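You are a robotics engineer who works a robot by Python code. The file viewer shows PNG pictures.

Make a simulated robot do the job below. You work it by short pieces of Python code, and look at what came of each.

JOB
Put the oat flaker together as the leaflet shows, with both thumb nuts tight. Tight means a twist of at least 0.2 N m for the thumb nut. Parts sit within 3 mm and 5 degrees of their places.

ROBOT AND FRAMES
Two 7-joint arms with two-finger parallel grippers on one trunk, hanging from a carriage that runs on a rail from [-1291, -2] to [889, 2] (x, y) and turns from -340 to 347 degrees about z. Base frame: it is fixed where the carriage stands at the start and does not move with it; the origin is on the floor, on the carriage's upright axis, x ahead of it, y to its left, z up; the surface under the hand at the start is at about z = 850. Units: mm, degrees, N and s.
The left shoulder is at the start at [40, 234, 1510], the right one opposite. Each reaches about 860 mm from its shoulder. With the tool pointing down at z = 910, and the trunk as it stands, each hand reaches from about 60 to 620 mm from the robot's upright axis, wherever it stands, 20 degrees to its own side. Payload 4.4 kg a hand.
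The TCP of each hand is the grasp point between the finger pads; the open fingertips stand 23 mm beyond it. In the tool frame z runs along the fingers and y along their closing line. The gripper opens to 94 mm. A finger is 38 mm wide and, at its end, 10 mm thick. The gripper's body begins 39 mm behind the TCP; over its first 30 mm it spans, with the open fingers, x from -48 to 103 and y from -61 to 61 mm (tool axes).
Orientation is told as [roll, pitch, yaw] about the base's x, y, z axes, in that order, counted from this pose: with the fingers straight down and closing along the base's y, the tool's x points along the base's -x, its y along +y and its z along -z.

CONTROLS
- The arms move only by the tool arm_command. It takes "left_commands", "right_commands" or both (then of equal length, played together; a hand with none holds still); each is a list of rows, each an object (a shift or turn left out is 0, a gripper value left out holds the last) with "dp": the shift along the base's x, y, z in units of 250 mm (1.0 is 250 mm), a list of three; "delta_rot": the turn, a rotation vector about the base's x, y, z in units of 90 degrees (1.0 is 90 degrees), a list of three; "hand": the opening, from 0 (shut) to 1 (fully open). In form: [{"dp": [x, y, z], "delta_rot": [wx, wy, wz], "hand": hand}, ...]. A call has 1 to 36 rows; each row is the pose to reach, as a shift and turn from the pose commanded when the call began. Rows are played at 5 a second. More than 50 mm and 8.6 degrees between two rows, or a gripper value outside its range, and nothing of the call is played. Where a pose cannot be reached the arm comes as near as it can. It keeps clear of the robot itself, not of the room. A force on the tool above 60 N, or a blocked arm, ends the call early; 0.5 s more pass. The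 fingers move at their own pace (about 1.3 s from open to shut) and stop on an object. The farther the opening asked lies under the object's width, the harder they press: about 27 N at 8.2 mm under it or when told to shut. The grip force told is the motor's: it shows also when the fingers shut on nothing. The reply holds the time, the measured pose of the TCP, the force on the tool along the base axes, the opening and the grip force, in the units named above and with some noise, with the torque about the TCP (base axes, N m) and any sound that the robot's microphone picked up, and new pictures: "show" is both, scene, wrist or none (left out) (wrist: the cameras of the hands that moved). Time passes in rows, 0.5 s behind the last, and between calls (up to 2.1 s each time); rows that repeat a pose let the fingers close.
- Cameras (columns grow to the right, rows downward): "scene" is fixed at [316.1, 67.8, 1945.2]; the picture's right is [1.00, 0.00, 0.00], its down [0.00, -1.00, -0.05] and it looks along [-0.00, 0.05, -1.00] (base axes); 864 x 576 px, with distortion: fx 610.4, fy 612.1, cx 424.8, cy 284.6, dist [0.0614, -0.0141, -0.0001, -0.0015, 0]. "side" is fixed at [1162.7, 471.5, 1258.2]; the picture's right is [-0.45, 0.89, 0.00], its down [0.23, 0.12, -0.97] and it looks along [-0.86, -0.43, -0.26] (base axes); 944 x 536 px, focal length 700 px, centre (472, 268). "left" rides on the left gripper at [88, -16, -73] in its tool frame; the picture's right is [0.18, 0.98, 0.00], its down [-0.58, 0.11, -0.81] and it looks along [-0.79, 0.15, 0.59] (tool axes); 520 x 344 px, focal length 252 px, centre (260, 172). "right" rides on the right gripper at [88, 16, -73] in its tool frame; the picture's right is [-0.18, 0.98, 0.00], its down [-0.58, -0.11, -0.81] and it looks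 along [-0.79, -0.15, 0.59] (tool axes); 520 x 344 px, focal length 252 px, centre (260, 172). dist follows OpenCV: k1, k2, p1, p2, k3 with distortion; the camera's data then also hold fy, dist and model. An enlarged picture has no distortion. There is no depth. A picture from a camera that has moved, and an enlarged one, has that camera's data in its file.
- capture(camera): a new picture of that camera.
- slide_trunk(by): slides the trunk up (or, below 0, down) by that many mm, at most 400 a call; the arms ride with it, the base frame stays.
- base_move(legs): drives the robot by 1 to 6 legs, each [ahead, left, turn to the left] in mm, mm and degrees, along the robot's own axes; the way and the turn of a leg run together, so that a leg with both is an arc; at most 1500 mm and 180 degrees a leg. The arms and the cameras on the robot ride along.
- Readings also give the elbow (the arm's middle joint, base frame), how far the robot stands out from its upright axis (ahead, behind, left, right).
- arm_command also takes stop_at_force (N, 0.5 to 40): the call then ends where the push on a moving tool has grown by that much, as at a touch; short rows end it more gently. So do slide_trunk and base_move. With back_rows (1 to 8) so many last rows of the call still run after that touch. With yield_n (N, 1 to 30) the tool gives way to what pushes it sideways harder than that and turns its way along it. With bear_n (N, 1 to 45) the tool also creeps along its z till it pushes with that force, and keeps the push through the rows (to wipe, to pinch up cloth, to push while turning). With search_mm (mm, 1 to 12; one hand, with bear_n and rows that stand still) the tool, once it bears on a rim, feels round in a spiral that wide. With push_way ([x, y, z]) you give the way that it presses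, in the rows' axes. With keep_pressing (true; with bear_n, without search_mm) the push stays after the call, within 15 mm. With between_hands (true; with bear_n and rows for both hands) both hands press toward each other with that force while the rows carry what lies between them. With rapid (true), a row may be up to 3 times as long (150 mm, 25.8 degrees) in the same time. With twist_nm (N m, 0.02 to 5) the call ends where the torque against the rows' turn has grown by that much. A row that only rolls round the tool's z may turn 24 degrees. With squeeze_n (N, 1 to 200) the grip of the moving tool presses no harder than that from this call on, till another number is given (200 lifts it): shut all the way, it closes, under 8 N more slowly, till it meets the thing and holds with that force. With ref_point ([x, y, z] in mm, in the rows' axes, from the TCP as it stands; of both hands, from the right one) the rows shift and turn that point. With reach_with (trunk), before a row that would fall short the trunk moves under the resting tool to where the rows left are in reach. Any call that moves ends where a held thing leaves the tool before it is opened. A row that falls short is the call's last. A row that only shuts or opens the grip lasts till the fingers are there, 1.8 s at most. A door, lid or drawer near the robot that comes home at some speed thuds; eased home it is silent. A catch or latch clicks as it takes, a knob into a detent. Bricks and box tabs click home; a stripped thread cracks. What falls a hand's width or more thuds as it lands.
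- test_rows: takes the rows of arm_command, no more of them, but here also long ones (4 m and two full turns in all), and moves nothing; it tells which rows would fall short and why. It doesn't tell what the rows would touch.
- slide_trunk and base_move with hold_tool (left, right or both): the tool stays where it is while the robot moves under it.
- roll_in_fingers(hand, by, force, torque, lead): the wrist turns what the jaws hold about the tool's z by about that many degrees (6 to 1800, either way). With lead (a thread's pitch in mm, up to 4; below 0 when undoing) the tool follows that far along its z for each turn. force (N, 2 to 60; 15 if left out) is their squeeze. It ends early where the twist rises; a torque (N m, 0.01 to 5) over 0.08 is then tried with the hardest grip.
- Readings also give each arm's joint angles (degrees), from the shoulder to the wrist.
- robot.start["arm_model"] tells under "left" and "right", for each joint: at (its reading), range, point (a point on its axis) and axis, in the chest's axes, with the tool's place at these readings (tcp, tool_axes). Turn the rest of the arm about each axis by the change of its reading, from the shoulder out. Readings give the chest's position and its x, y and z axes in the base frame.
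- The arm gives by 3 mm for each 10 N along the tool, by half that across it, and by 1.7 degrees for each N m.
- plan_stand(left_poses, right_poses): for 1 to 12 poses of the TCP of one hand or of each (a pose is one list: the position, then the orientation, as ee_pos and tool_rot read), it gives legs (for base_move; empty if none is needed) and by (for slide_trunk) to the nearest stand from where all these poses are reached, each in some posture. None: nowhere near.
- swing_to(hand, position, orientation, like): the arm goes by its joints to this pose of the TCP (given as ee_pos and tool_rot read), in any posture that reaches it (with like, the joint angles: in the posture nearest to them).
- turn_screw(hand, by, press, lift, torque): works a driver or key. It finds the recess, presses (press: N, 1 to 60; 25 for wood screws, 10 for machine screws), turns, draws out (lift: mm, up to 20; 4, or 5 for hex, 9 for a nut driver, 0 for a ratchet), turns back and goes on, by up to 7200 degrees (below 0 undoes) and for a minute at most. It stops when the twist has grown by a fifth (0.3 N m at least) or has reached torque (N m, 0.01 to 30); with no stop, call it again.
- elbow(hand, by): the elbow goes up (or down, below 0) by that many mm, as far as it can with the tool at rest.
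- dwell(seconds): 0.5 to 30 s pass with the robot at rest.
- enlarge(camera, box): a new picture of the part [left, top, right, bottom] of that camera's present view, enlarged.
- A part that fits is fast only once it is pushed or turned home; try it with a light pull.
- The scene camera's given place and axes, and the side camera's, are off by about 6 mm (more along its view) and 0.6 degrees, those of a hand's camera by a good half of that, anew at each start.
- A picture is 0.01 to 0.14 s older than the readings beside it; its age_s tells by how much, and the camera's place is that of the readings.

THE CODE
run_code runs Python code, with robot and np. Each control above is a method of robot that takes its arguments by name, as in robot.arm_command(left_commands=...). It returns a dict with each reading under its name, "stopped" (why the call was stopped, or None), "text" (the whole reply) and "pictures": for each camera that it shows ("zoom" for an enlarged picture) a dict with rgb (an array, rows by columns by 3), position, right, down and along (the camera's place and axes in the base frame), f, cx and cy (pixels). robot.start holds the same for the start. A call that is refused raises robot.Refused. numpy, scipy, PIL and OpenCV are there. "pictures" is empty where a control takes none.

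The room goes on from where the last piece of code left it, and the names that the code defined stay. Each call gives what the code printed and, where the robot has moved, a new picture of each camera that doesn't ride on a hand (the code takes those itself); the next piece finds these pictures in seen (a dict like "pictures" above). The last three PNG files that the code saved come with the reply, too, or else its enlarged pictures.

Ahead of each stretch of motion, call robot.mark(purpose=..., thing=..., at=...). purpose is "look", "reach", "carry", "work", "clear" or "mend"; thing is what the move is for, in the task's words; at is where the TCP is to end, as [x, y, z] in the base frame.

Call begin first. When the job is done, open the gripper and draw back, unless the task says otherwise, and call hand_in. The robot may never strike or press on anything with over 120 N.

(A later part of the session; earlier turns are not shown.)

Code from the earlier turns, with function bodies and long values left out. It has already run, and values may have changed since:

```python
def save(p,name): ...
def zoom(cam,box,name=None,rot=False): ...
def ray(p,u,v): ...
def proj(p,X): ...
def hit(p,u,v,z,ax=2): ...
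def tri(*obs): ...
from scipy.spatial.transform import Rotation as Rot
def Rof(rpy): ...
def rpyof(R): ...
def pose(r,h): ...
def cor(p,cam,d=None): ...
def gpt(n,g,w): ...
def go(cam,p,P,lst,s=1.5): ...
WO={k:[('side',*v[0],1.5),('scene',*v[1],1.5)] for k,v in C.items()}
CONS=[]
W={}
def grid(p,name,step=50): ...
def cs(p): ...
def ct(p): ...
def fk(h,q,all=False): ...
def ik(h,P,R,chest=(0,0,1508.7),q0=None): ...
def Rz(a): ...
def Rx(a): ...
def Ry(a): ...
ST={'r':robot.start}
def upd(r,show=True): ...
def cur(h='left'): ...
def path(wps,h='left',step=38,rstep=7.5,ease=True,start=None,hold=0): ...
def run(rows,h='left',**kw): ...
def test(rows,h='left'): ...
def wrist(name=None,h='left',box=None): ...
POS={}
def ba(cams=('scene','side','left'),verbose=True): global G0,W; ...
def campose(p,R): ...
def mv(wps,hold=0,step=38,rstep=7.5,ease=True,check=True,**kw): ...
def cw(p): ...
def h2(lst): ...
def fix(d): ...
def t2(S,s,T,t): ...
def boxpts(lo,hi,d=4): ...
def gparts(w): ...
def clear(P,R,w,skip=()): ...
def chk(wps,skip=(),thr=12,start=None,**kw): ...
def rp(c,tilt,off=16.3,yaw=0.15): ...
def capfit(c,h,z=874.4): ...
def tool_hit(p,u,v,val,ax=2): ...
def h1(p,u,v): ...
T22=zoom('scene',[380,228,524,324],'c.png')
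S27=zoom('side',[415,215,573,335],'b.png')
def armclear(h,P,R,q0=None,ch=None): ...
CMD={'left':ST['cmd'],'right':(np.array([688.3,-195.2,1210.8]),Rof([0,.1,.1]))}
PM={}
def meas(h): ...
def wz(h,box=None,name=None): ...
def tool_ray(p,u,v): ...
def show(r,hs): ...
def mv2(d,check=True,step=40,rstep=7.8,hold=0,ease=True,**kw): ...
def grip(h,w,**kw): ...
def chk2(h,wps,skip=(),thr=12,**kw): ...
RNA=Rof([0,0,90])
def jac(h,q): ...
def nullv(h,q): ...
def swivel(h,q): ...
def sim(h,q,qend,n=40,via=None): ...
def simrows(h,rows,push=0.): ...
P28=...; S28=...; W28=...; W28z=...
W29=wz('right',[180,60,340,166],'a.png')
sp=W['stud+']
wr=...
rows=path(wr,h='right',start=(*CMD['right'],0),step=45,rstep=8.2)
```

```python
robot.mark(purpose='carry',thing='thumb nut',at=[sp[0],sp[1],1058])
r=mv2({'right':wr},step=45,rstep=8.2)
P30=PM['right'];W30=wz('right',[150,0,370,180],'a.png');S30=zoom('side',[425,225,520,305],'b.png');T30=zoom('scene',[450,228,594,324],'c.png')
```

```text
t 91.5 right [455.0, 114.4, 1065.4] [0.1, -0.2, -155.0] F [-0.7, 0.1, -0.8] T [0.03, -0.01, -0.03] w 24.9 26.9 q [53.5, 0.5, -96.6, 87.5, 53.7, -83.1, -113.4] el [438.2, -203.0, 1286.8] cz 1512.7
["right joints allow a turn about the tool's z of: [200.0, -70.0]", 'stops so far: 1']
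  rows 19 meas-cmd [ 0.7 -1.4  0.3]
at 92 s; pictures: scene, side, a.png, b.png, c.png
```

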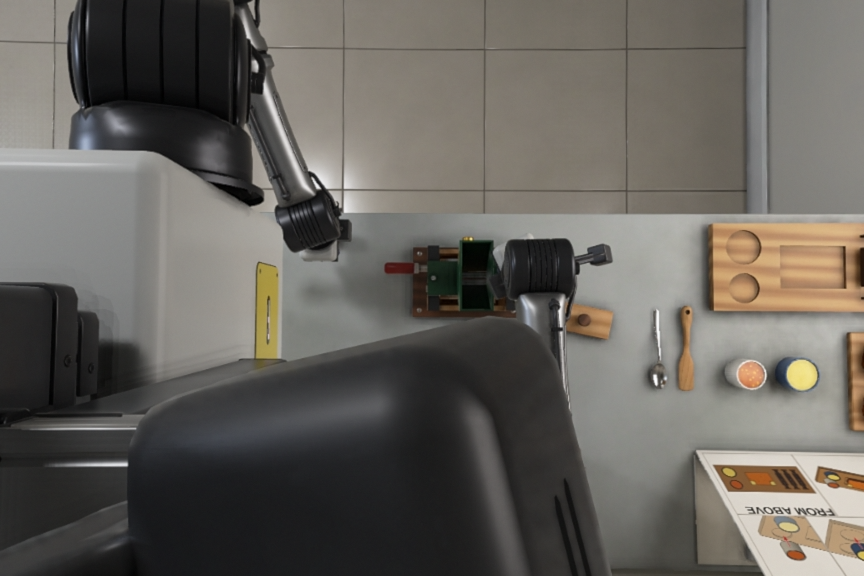

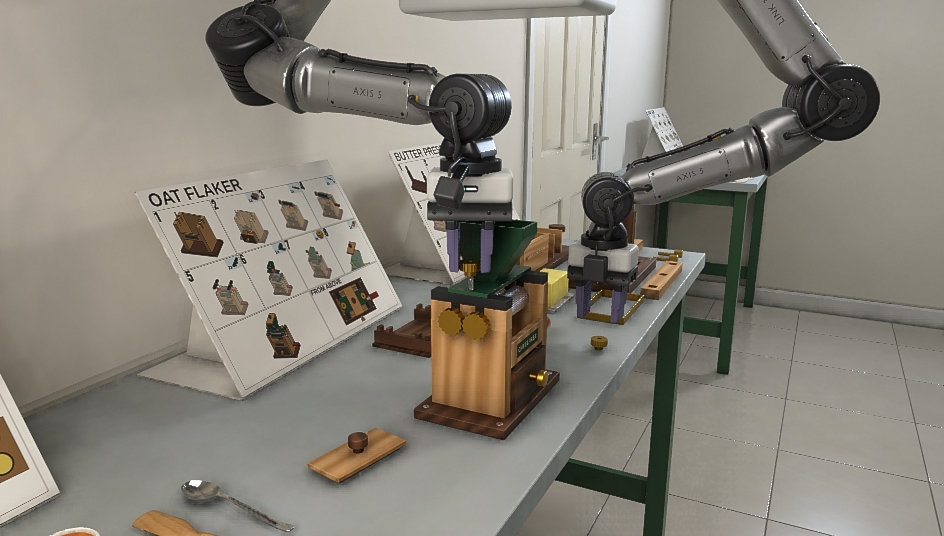

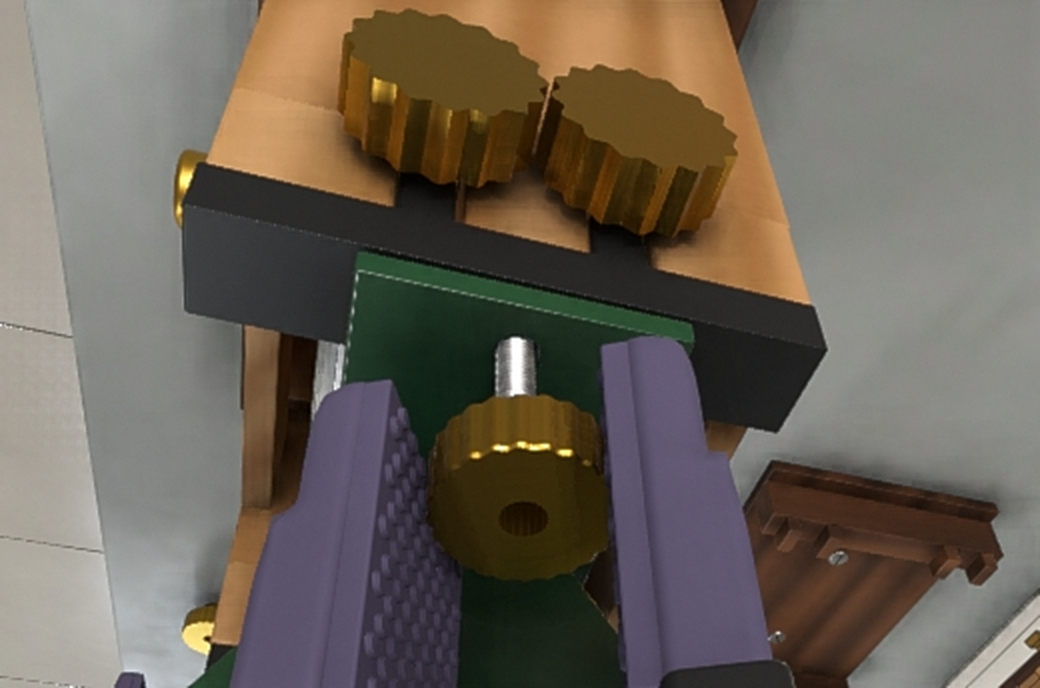

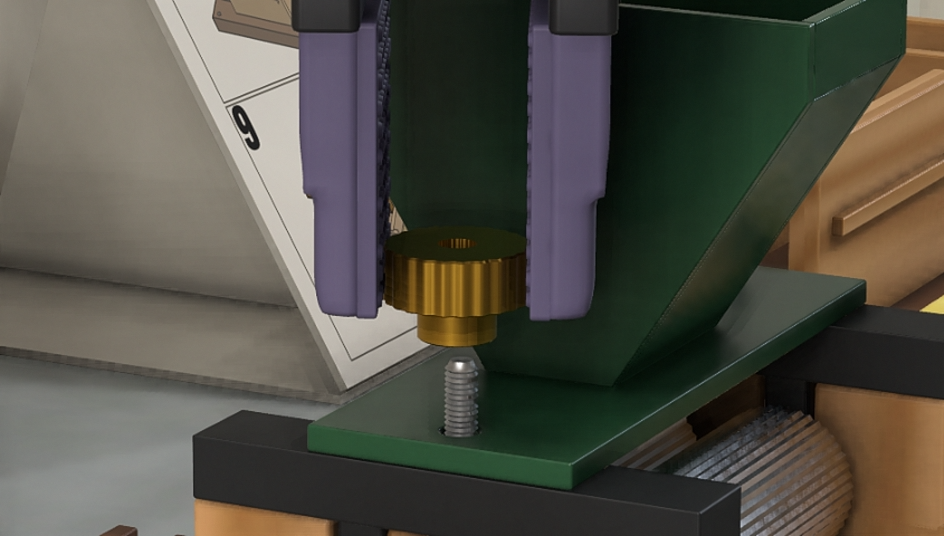

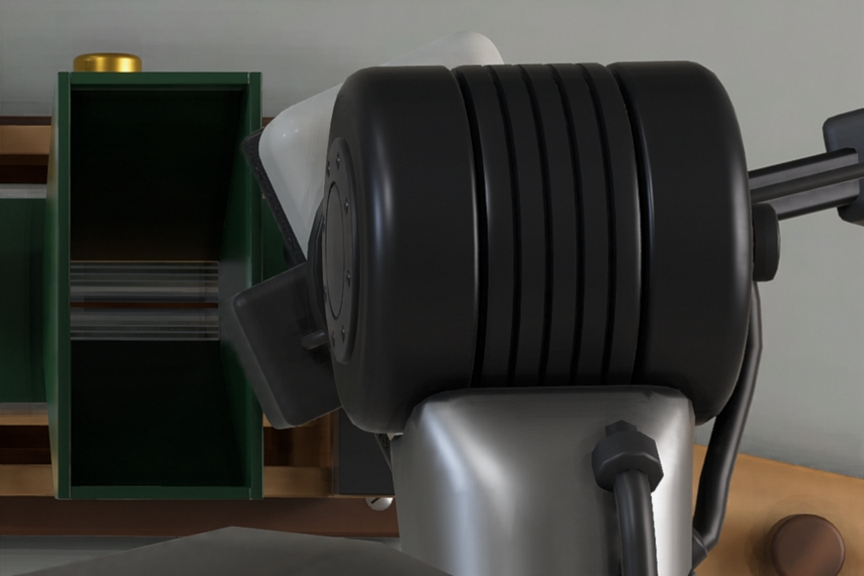

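```python
WO['cap++']=[('scene',T22,828,104,1.5),('side',S27,528,388,2),('right',W30,186/2,205/2,1)]
WO['cap+-']=[('scene',T22,828,494,1.5),('side',S30,193,437,2),('right',W30,826/2,349/2,1)]
WO['pl++']=[('side',S30,571,464,1.5),('right',W30,357/2,270/2,.8)]
WO['nutA up']=[('side',S30,458,243,1.5),('right',W30,523/2,518/2,.8)]
WO['stud+'].append(('side',S30,461.5,360,1.5))
CONS.append(lambda w:[(w['cap++'][2]-w['cap+-'][2])/.3])
ba(('scene','side','left','right'),verbose=False);Pt=P30[0]+POS[id(P30)];print(Pt,{k:W[k] for k in('cap++','cap+-','pl++','nutA up','stud+')})
print('nut in tool',P30[1].T@(W['nutA up']-Pt))
def cw(p):
    q=cor(p,p.get('hand','left'));q['position']=q['position']+POS.get(id(p['P']),0);return q
print('stud foot near edge',hit(cw(W30),516/2,337/2,W['pl++'][2]),'boss bottom',hit(cs(S30),457,338,W['nutA up'][0],0))
```

```text
side ('tip', -1, -1) [ 5.7 -0.6]
cost 40.0 423
scene [7.3, 0.99, 0.09, -0.44, -0.14, -0.37]
side [0.82, 1.1, -0.77, -0.14, 0.04, -0.18]
left [5.18, 1.94, 3.83, -0.14, 0.06, 0.11]
right [0.18, 1.34, -5.65, 0.05, 0.07, 0.07]
[ 454.2  114.6 1065.8] {'cap++': array([ 463.4,  165.7, 1011.2]), 'cap+-': array([ 463.8,   66.2, 1011.1]), 'pl++': array([ 462.7,  141. , 1016.5]), 'nutA up': array([ 453.6,  114.3, 1050.6]), 'stud+': array([ 453.8,  115.3, 1029.5])}
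nut in tool [-0.6 -0.  15.1]
stud foot near edge [ 457.5  116.2 1016.5] boss bottom [ 453.6  114.2 1033.4]
at 92 s; pictures: none, as the robot has not moved
```

```python
P,R=CMD['right'];dd=np.array([.3,.95,0])
r=mv2({'right':[(P+dd+[0,0,-2],R,None),(P+dd+[0,0,-12],R,None)]},step=1.6,stop_at_force=3)
P31=PM['right'];S31=zoom('side',[425,225,520,305],'b.png');print(P31[0]-P30[0])
```

```text
t 93.4 right [456.0, 117.3, 1059.2] [0.0, -0.2, -155.1] F [-0.9, -0.8, 0.1] T [-0.03, -0.02, 0.03] w 24.9 27.3 q [53.2, 0.1, -96.8, 86.3, 53.5, -82.4, -113.8] el [441.1, -203.8, 1283.5] cz 1512.7
["right joints allow a turn about the tool's z of: [200.0, -70.0]", 'stops so far: 1', "stopped in row 7 (right hand): the force on the tool changed by as much as was asked; the commanded pose now lies on the row's line, as far along as the tool got"]
  meas [ 455.4  116.6 1059.6]
[ 0.8  2.6 -5.8]
at 93 s; pictures: scene, side, b.png
```

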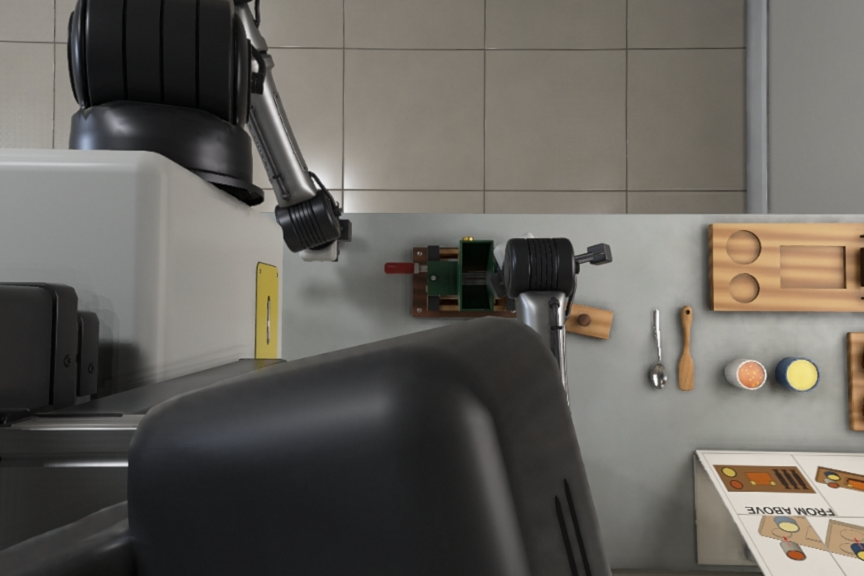

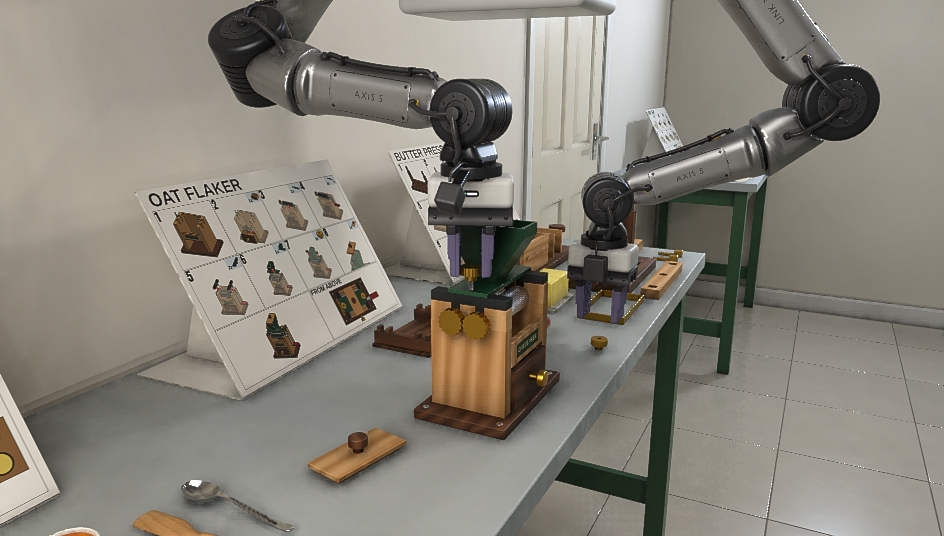

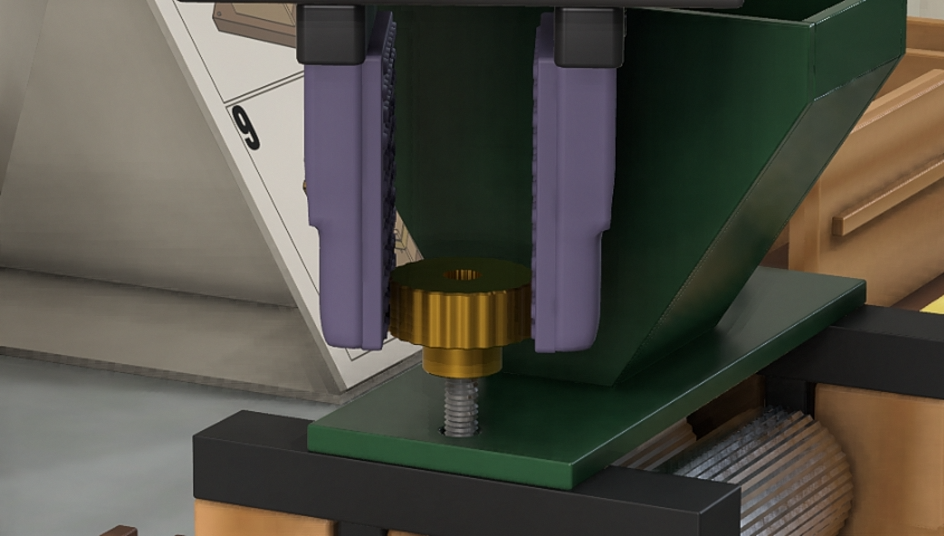

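```python
def rollrows(angs,dp=None,hand=None):
    rows=[]
    for i,a in enumerate(angs):
        r={'delta_rot':[0,0,a/90]}
        if dp is not None: r['dp']=(np.array(dp[i] if np.ndim(dp)==2 else dp)/250).tolist()
        if hand is not None: r['hand']=hand/94
        rows.append(r)
    return rows
for rows in (rollrows(-np.arange(1,13)*23.),rollrows(-np.arange(1,35)*8.)):
    print(robot.test_rows(right_commands=rows)['text'])
o=simrows('right',rollrows(-np.arange(1,35)*8.))
for _,e,q in o[::4]: print(e.round(0),q.round(0))
```

```text
every row is in reach
every row is in reach
Traceback (most recent call last):
  File "code65", line 12, in <module>
    o=simrows('right',rollrows(-np.arange(1,35)*8.))
  File "code57", line 5, in simrows
    P=p0+250*np.array(r['dp']);R=Rot.from_rotvec(np.array(r['delta_rot'])*np.pi/2).as_matrix()@R0
                      ~^^^^^^
KeyError: 'dp'
at 93 s; pictures: scene, side
```

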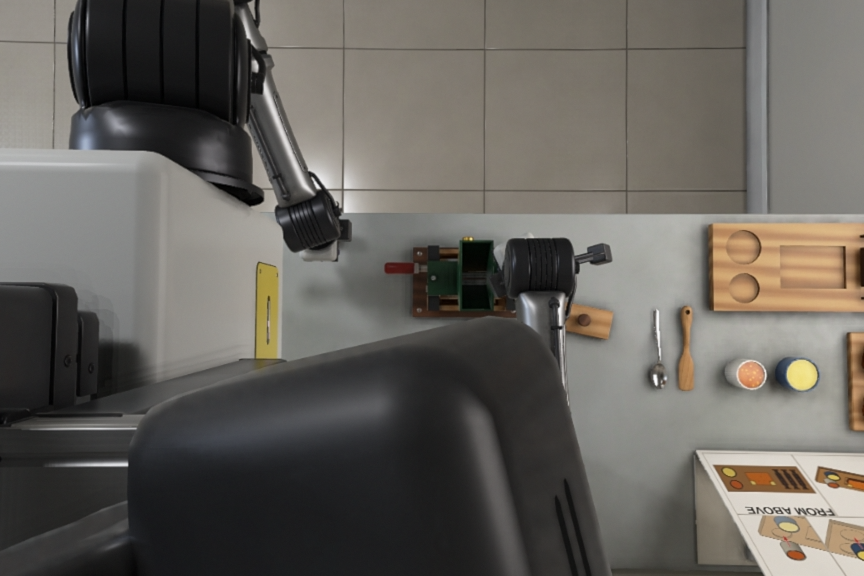

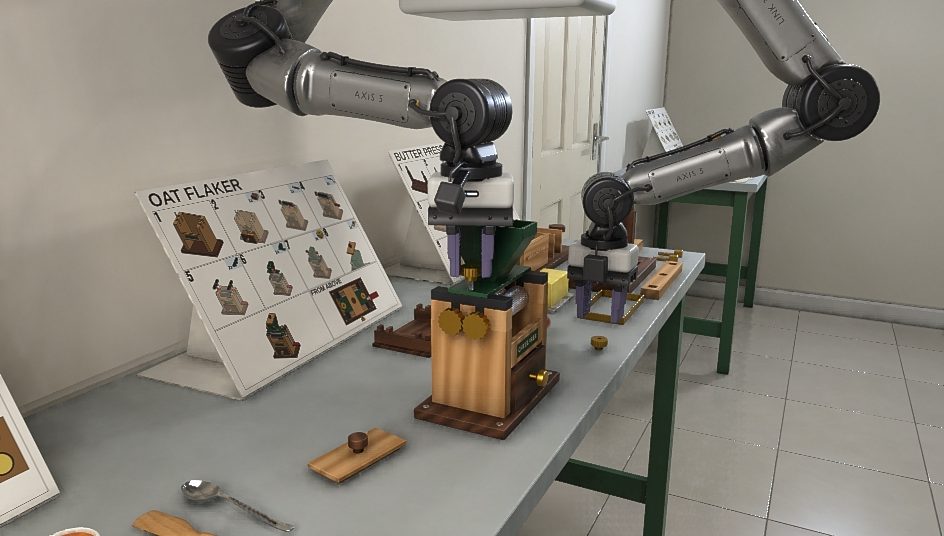

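```python
P,R=CMD['right'];e=R@np.array([-.6,0,0]);e[2]=0
angs=-np.cumsum([4]+[8.3]*32+[4])
rows=rollrows(angs,dp=[e-Rz(a)@e for a in angs])
o=simrows('right',rows)
for _,el,q in o[::8]: print(el.round(0),q.round(0))
robot.mark(purpose='work',thing='thumb nut',at=[sp[0],sp[1],1050.5])
r=robot.arm_command(right_commands=rows,bear_n=4,twist_nm=0.15);show(r,['right']);P32=meas('right');print(P32[0],angs[-1])
S32=zoom('side',[425,225,520,305],'b.png');W32=wz('right',[150,0,370,180],'a.png')
```

```text
[ 435. -205. 1283.] [  53.    0.  -96.   86.   53.  -83. -110.]
[ 394. -206. 1238.] [ 42.   0. -84.  87.  42. -91. -52.]
[ 338. -190. 1197.] [ 30.  -2. -69.  87.  28. -99.   3.]
[ 272. -151. 1171.] [  18.   -9.  -54.   87.   10. -104.   55.]
[ 210.  -94. 1172.] [   8.  -19.  -39.   86.  -10. -104.  104.]
t 99.9 right [453.4, 116.6, 1050.9] [-0.2, -0.1, -28.3] F [-0.3, 0.7, 0.0] T [0.05, -0.03, -0.01] w 24.4 27.4 q [17.6, -9.4, -53.6, 85.5, 8.7, -103.5, 84.2] el [267.2, -146.3, 1170.4] cz 1512.9
["right joints allow a turn about the tool's z of: [0.0, -300.0]", 'stops so far: 2', "stopped in row 31 (right hand): the arm was blocked (arm near the robot's body); the commanded pose is now the measured one"]
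[ 453.8  116.  1051.6] -273.60000000000014
at 100 s; pictures: scene, side, b.png, a.png
```

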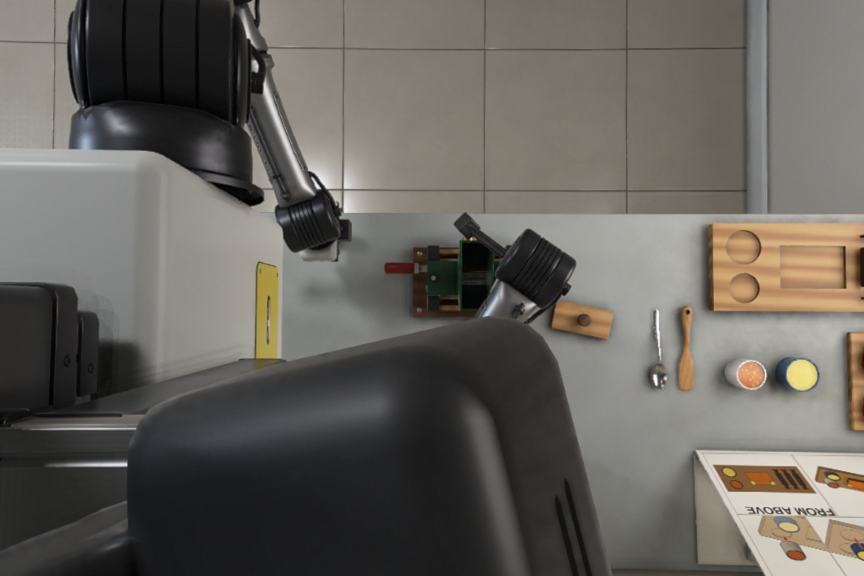

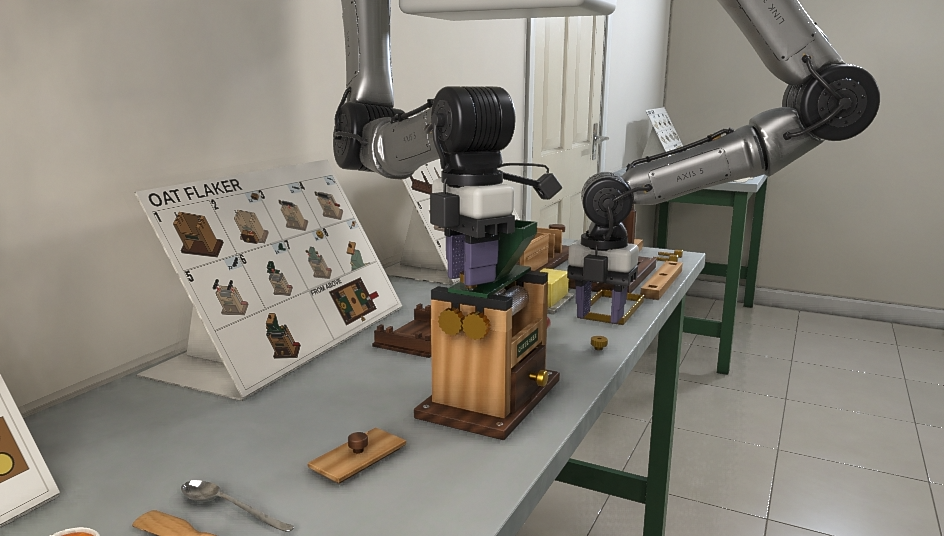

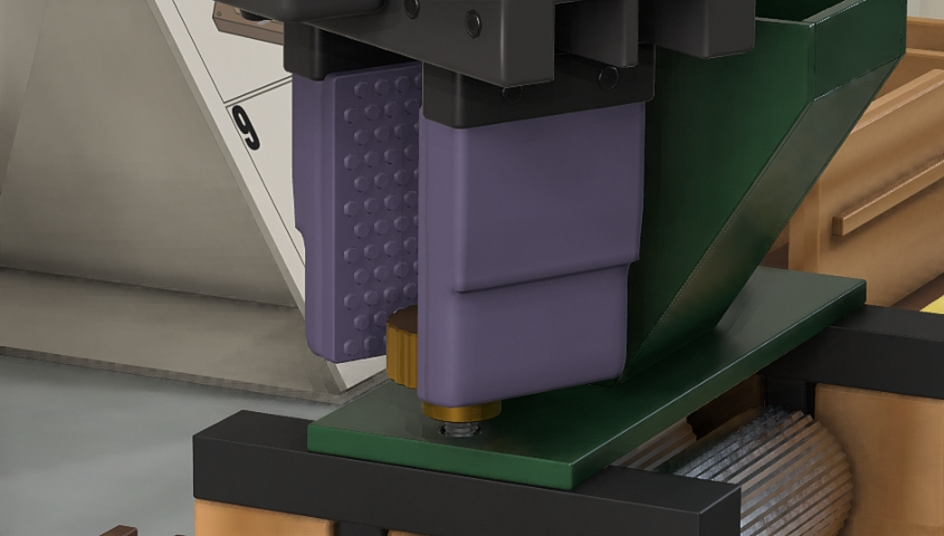

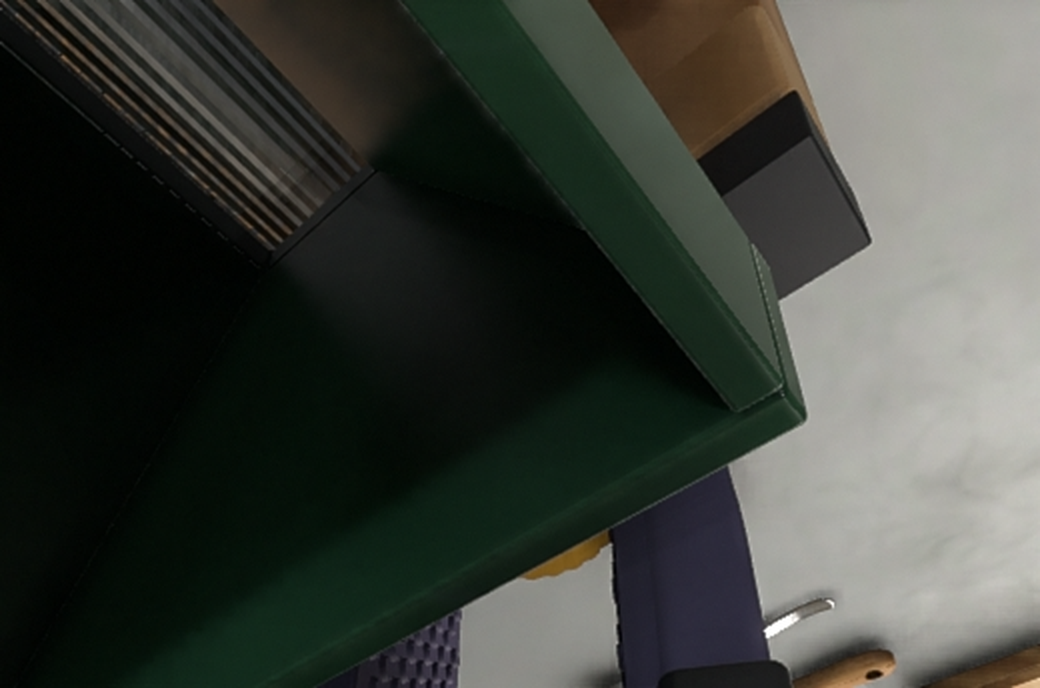

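```python
print('boss bottom',hit(cs(S32),461,414,453.8,0), hit(cs(S31),462,369,453.8,0))
def rolls(h,angs,hand=None,dp=None,pre=None):
    zt=-CMD[h][1][:,2];rows=[] if pre is None else [{'hand':pre/94}]
    for i,a in enumerate(angs):
        r={'delta_rot':(zt*a/90).tolist()}
        if dp is not None: r['dp']=(np.array(dp,float)/250).tolist()
        rows.append(r)
    return rows
def ramp(total,mx=23.,first=8.,last=8.):
    n=int(np.ceil((abs(total)-first-last)/mx));return np.sign(total)*np.cumsum([first]+[(abs(total)-first-last)/n]*n+[last])
CMD['right']=P32[:2];e=P32[1]@np.array([-.6,0,0]);e[2]=0
rows=rolls('right',ramp(233),pre=29.6,dp=e)
print(robot.test_rows(right_commands=rows)['text'])
r=robot.arm_command(right_commands=rows);ST['handright']=29.6;show(r,['right']);P33=meas('right');CMD['right']=P33[:2];print(P33[0])
S33=zoom('side',[425,225,520,305],'b.png');W33=wz('right',[150,0,370,180],'a.png')
```

```text
boss bottom [ 453.8  115.2 1019.6] [ 453.8  115.3 1027.9]
every row is in reach
t 103.3 right [453.8, 116.6, 1051.0] [0.4, -0.4, -155.2] F [-0.3, 0.4, -0.6] T [0.02, 0.0, 0.05] w 29.3 0.0 q [56.2, -0.8, -101.8, 85.2, 56.7, -78.4, -111.6] el [446.9, -199.4, 1298.3] cz 1512.1
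["right joints allow a turn about the tool's z of: [230.0, -70.0]", 'stops so far: 2']
[ 454.   115.7 1051.6]
at 103 s; pictures: scene, side, b.png, a.png
```

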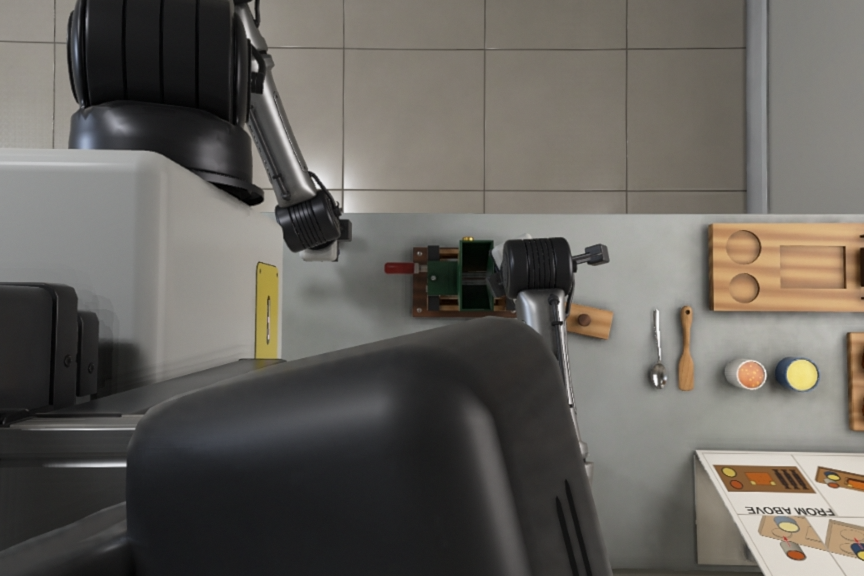

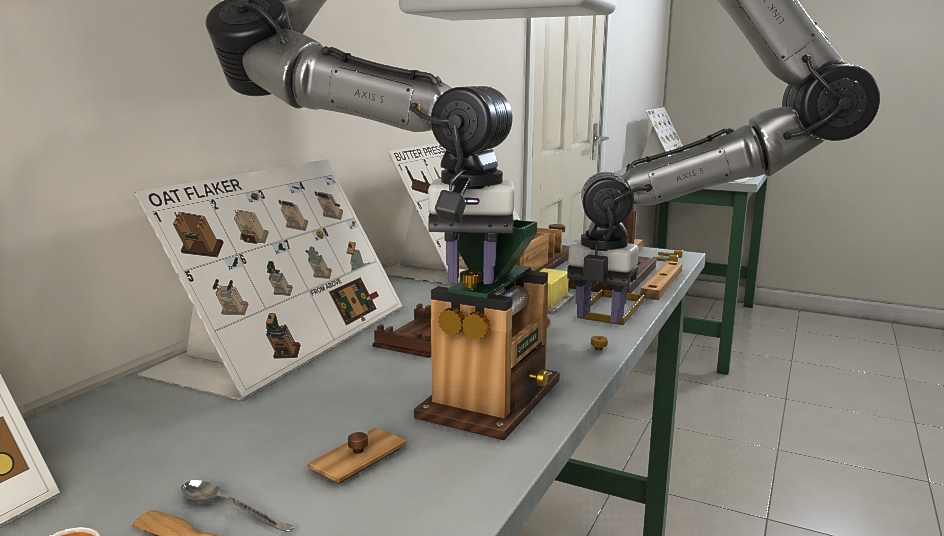

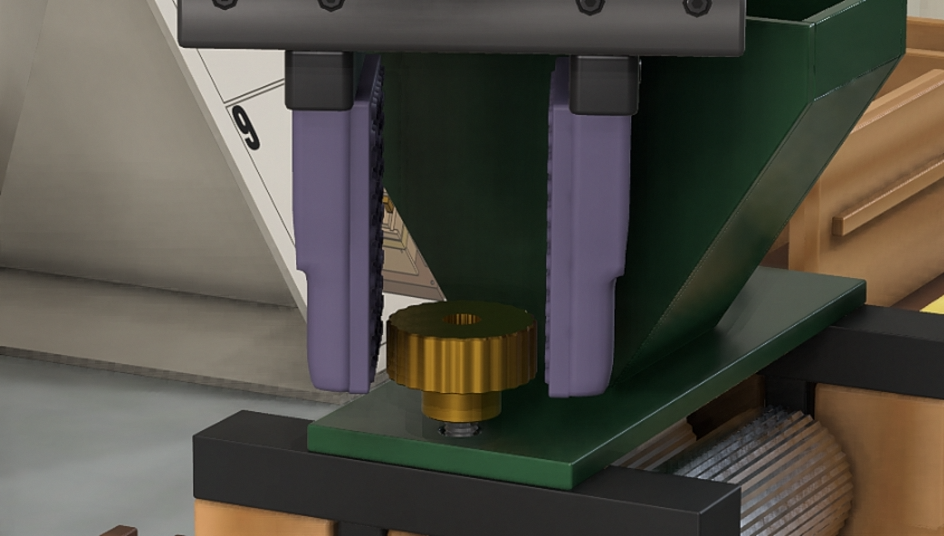

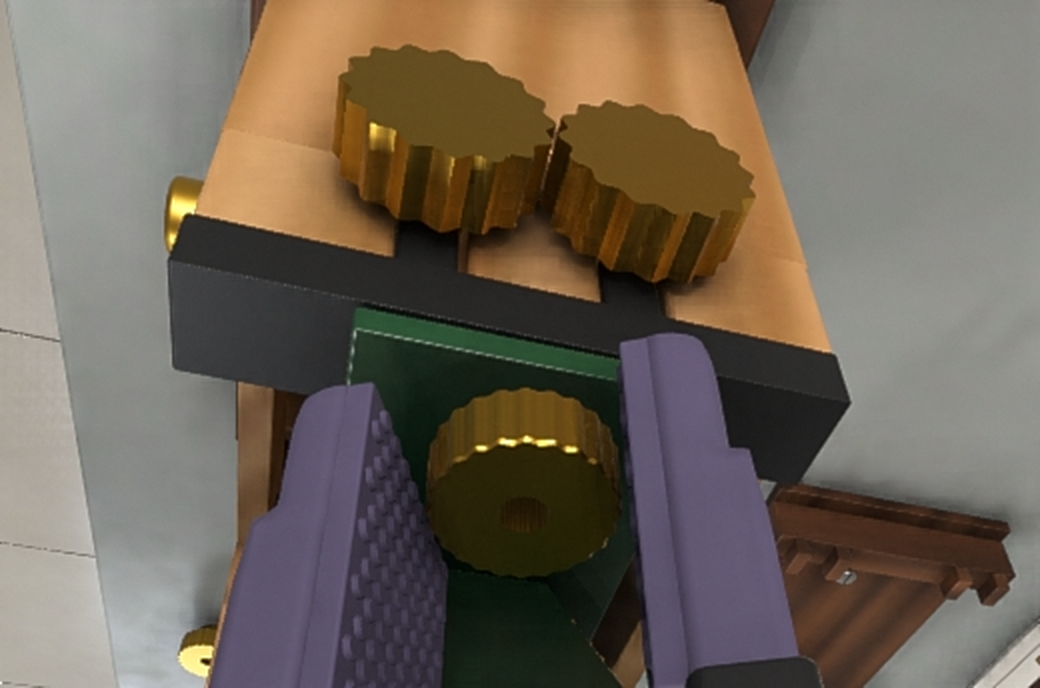

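```python
def stroke(h,ang=200,sq=12,tw=.12,back=True):
    rows=rolls(h,ramp(-ang),pre=0)
    t=robot.test_rows(**{h+'_commands':rows})['text']
    assert 'every row is in reach' in t,t
    r=robot.arm_command(**{h+'_commands':rows},squeeze_n=sq,twist_nm=tw);show(r,[h]);ST['hand'+h]=0;m=meas(h)
    if r['stopped'] is not None: CMD[h]=m[:2];return r
    if not back: CMD[h]=(CMD[h][0],Rot.from_rotvec(CMD[h][1][:,2]*np.radians(ang)).as_matrix()@CMD[h][1]);return r
    r=robot.arm_command(**{h+'_commands':rolls(h,ramp(ang),pre=29.6)});show(r,[h]);ST['hand'+h]=29.6;m=meas(h)
    if r['stopped'] is not None: CMD[h]=m[:2]
    return r
r=stroke('right')
S34=zoom('side',[450,255,498,300],'b.png');W34=wz('right',[150,0,370,180],'a.png')
```

```text
t 106.5 right [452.9, 115.3, 1051.3] [-0.7, 0.3, 4.7] F [-0.9, -0.2, 0.1] T [0.03, 0.02, 0.0] w 24.6 9.7 q [24.1, -5.7, -61.6, 85.0, 18.9, -101.9, 59.4] el [303.9, -171.0, 1180.1] cz 1510.8
["right joints allow a turn about the tool's z of: [30.0, -270.0]", 'stops so far: 2']
t 109.7 right [453.0, 115.7, 1052.1] [0.3, -0.1, -155.0] F [-0.2, -0.6, -0.5] T [-0.01, -0.03, -0.02] w 29.7 0.1 q [56.9, -0.8, -102.5, 85.6, 57.0, -77.9, -111.1] el [449.5, -201.0, 1301.6] cz 1511.0
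["right joints allow a turn about the tool's z of: [230.0, -70.0]", 'stops so far: 2']
at 110 s; pictures: scene, side, b.png, a.png
```

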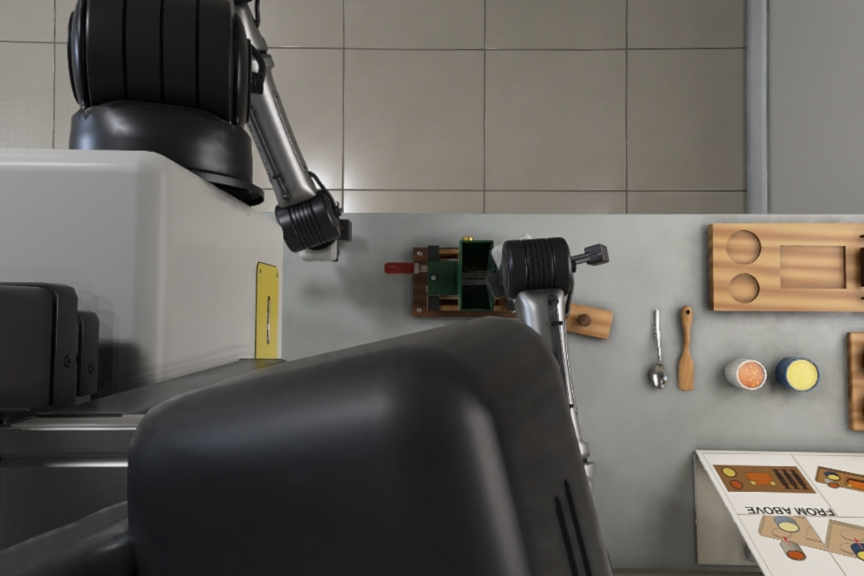

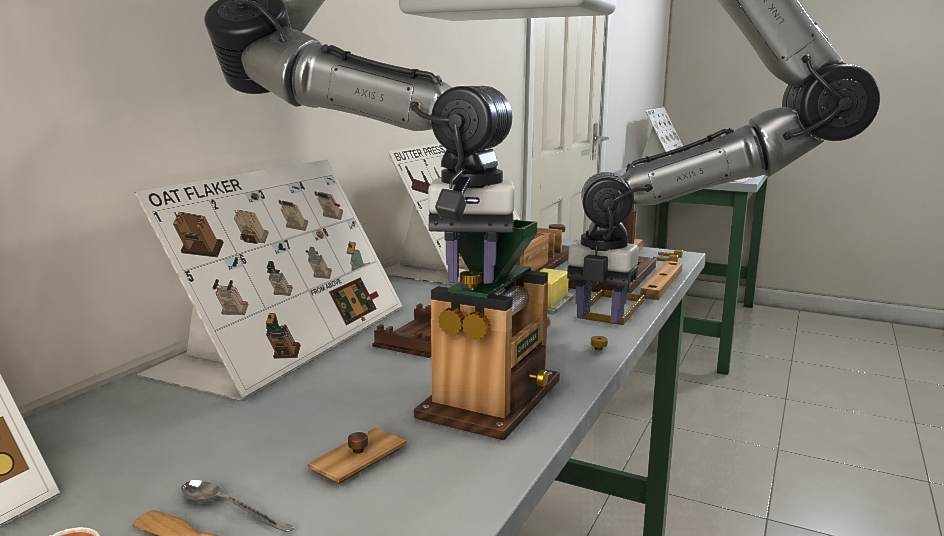

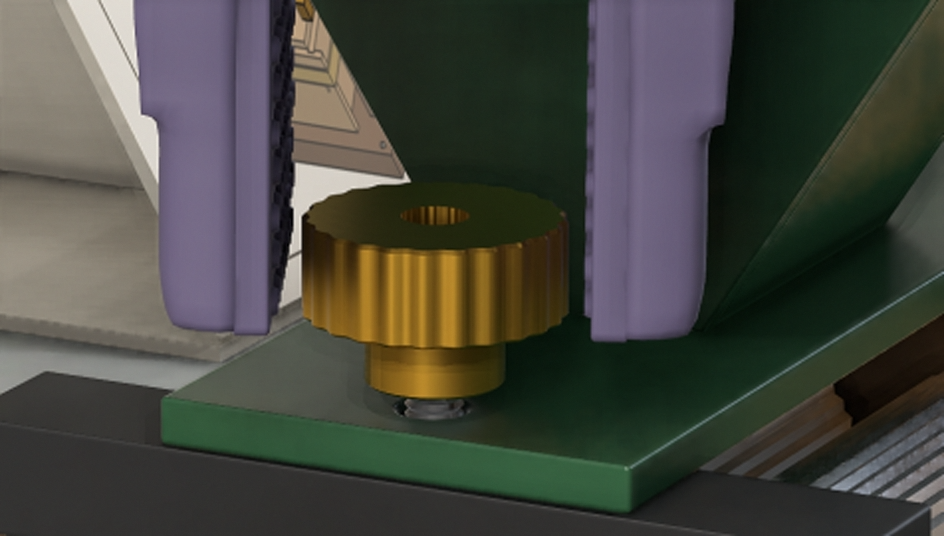

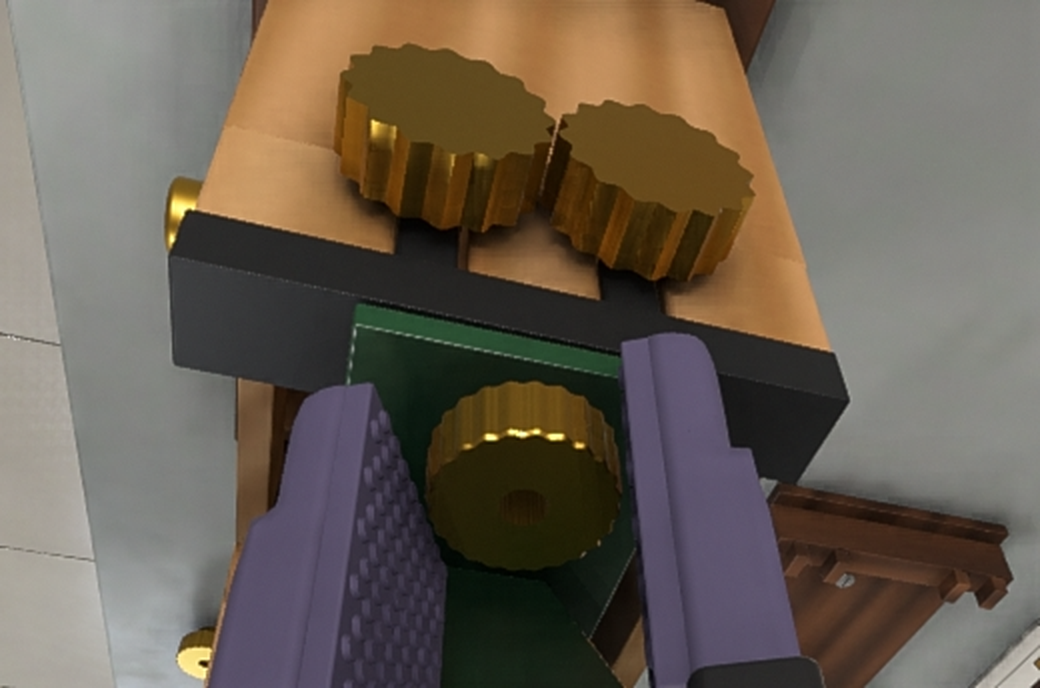

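```python
print(hit(cs(S33),462,319,453.8,0),hit(cs(S34),435,215,453.8,0))
print('tips',hit(cs(S33),552,397,472,0),hit(cs(S34),594,341,466,0))
print(tool_hit(W33,523/2,515/2,15.1),tool_hit(W34,522/2,507/2,16.0))
```

```text
[ 453.8  115.3 1037.1] [ 453.8  115.2 1036.5]
tips [ 472.   141.7 1031.1] [ 466.   138.5 1029.9]
[-0.6  0.1 15.1] [ 0.1  0.  16. ]
at 110 s; pictures: none, as the robot has not moved
```

```python
def stroke(h,ang=200,sq=14,tw=.12,dz=0):
    rows=rolls(h,ramp(-ang),pre=0)
    t=robot.test_rows(**{h+'_commands':rows})['text']
    assert 'every row is in reach' in t,t
    r=robot.arm_command(**{h+'_commands':rows},squeeze_n=sq,twist_nm=tw);show(r,[h]);ST['hand'+h]=0;m=meas(h)
    if r['stopped'] is not None: CMD[h]=m[:2];return r
    r=robot.arm_command(**{h+'_commands':rolls(h,ramp(ang),pre=29.6,dp=[0,0,dz] if dz else None)});show(r,[h]);ST['hand'+h]=29.6;m=meas(h)
    CMD[h]=m[:2] if r['stopped'] is not None else (CMD[h][0]+[0,0,dz],CMD[h][1])
    return r
for i in range(5):
    r=stroke('right',dz=-.4 if i<2 else 0)
    if r['stopped'] is not None: break
S35=zoom('side',[450,255,498,300],'b.png');S35b=zoom('side',[425,205,545,315],'a.png')
```

```text
t 112.8 right [454.5, 116.3, 1051.5] [-0.8, 0.5, 4.6] F [-0.8, 0.9, 0.5] T [0.0, -0.01, 0.04] w 25.5 12.0 q [24.5, -5.5, -62.2, 84.8, 19.4, -101.8, 59.7] el [305.8, -170.6, 1180.7] cz 1511.6
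["right joints allow a turn about the tool's z of: [30.0, -270.0]", 'stops so far: 2']
t 115.8 right [454.6, 116.5, 1051.7] [0.4, -0.4, -155.1] F [-0.2, 0.4, 0.1] T [0.0, -0.01, 0.02] w 29.3 0.0 q [57.1, -1.0, -102.8, 85.0, 57.6, -77.6, -111.3] el [450.2, -195.4, 1303.3] cz 1511.5
["right joints allow a turn about the tool's z of: [230.0, -70.0]", 'stops so far: 2']
t 118.9 right [454.2, 116.2, 1051.4] [-0.7, 0.5, 4.6] F [-1.1, 0.7, -0.2] T [0.01, 0.04, 0.02] w 24.7 12.3 q [24.7, -5.4, -62.6, 84.8, 19.8, -101.7, 60.2] el [305.9, -168.1, 1181.0] cz 1511.9
["right joints allow a turn about the tool's z of: [30.0, -270.0]", 'stops so far: 2']
t 121.8 right [454.6, 116.4, 1051.4] [0.4, -0.2, -155.0] F [0.5, -0.2, -1.1] T [0.03, 0.0, 0.0] w 30.0 0.1 q [57.2, -1.0, -103.1, 85.1, 57.5, -77.4, -111.2] el [448.7, -199.4, 1301.9] cz 1511.7
["right joints allow a turn about the tool's z of: [230.0, -70.0]", 'stops so far: 2']
t 125.0 right [453.3, 116.0, 1049.4] [-0.6, 0.5, 4.4] F [-0.1, 0.4, 0.4] T [0.03, 0.03, 0.03] w 25.2 11.8 q [25.0, -5.2, -62.9, 84.8, 20.3, -101.4, 60.7] el [309.0, -172.2, 1182.0] cz 1511.5
["right joints allow a turn about the tool's z of: [30.0, -270.0]", 'stops so far: 2']
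t 128.1 right [453.5, 116.1, 1049.6] [0.3, -0.4, -155.0] F [-0.2, 0.4, 0.1] T [-0.02, -0.01, 0.0] w 29.0 0.1 q [57.3, -1.1, -103.3, 84.9, 57.9, -77.0, -111.2] el [451.7, -198.3, 1305.4] cz 1512.1
["right joints allow a turn about the tool's z of: [240.0, -70.0]", 'stops so far: 2']
t 131.3 right [453.5, 115.9, 1049.8] [-0.5, 0.4, 4.7] F [-0.4, 1.0, -0.2] T [0.01, 0.01, 0.02] w 24.8 12.8 q [25.2, -5.0, -63.3, 84.9, 20.7, -101.1, 60.6] el [307.6, -174.7, 1183.2] cz 1512.0
["right joints allow a turn about the tool's z of: [30.0, -270.0]", 'stops so far: 2']
t 134.2 right [455.9, 116.8, 1051.9] [0.0, -0.2, -155.3] F [0.5, -0.3, 0.4] T [0.01, 0.02, 0.01] w 29.7 0.1 q [57.6, -0.9, -103.4, 85.3, 57.9, -76.7, -110.9] el [453.1, -196.4, 1304.3] cz 1511.3
["right joints allow a turn about the tool's z of: [240.0, -70.0]", 'stops so far: 2']
t 137.3 right [453.6, 116.3, 1051.8] [-0.7, 0.6, 4.6] F [-3.5, 0.5, 0.2] T [0.0, 0.07, 0.02] w 25.2 13.1 q [25.8, -4.9, -63.8, 84.8, 21.4, -101.1, 61.3] el [314.2, -176.0, 1183.4] cz 1512.4
["right joints allow a turn about the tool's z of: [40.0, -270.0]", 'stops so far: 2']
t 140.4 right [454.7, 115.4, 1050.4] [0.2, -0.1, -154.9] F [0.2, -0.1, -0.3] T [0.02, 0.04, 0.0] w 29.2 0.1 q [57.8, -1.0, -103.8, 85.3, 58.0, -76.7, -110.8] el [454.0, -198.2, 1305.3] cz 1511.5
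["right joints allow a turn about the tool's z of: [240.0, -70.0]", 'stops so far: 2']
at 140 s; pictures: scene, side, b.png, a.png
```

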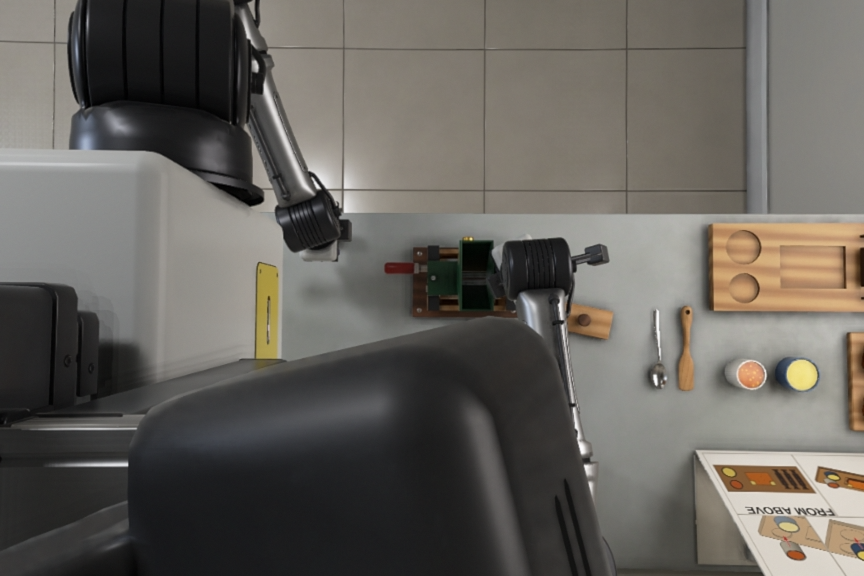

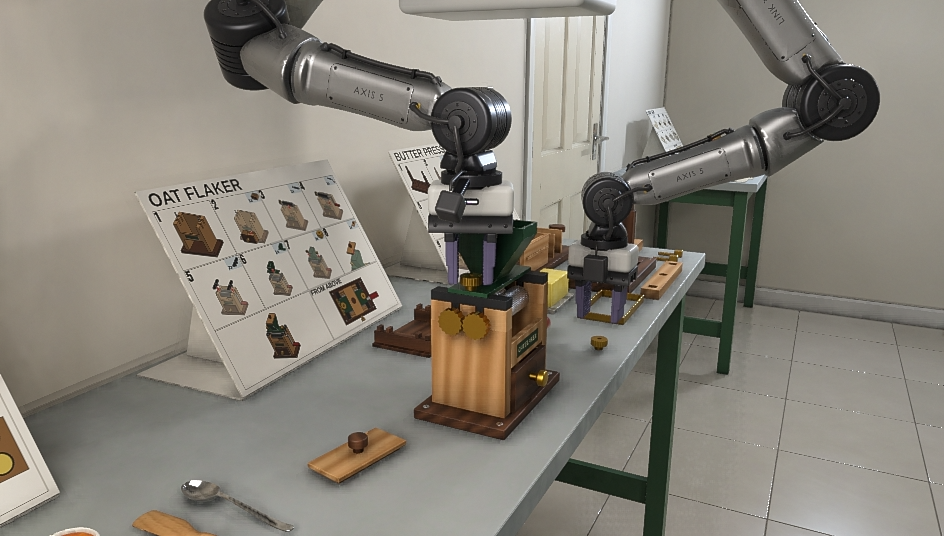

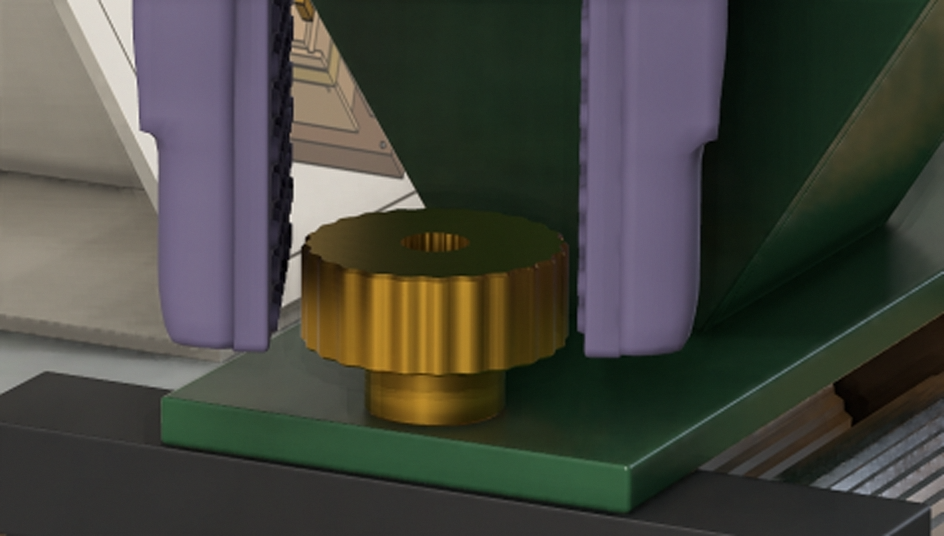

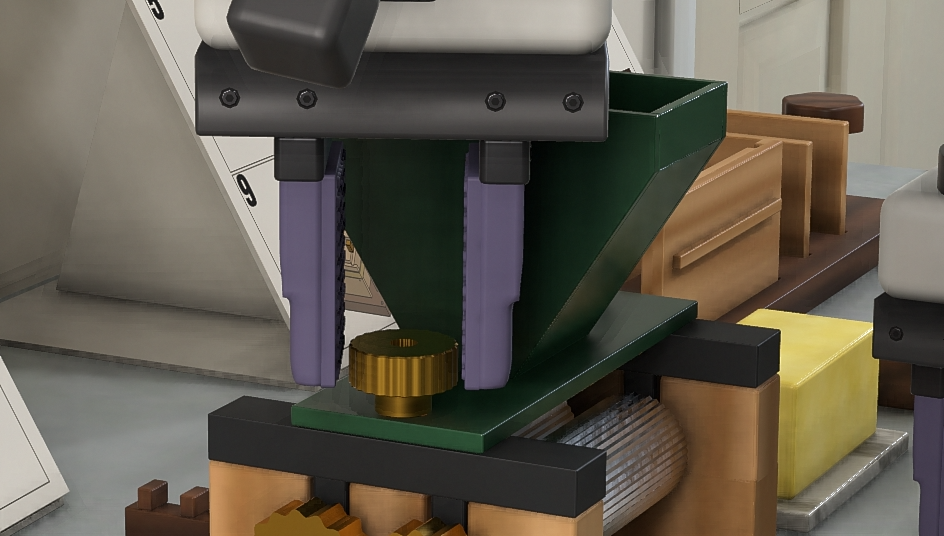

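```python
h='right'
rows=rolls(h,-np.arange(1,35)*5.,pre=0)
r=robot.arm_command(right_commands=rows,squeeze_n=200,twist_nm=.3);show(r,[h]);ST['handright']=0;m=meas(h);CMD[h]=m[:2]
S36=zoom('side',[450,255,498,300],'b.png')
```

```text
t 146.1 right [453.2, 116.9, 1050.0] [0.3, 0.6, 108.9] F [-1.0, 0.7, -0.2] T [-0.01, 0.01, -0.11] w 24.4 27.3 q [43.8, 0.0, -86.6, 84.9, 43.8, -89.4, -24.9] el [400.1, -200.9, 1241.3] cz 1512.0
["right joints allow a turn about the tool's z of: [140.0, -160.0]", 'stops so far: 2', 'stopped in row 21 (right hand): the torque grew by the amount asked; the commanded pose is now the measured one']
at 146 s; pictures: scene, side, b.png
```

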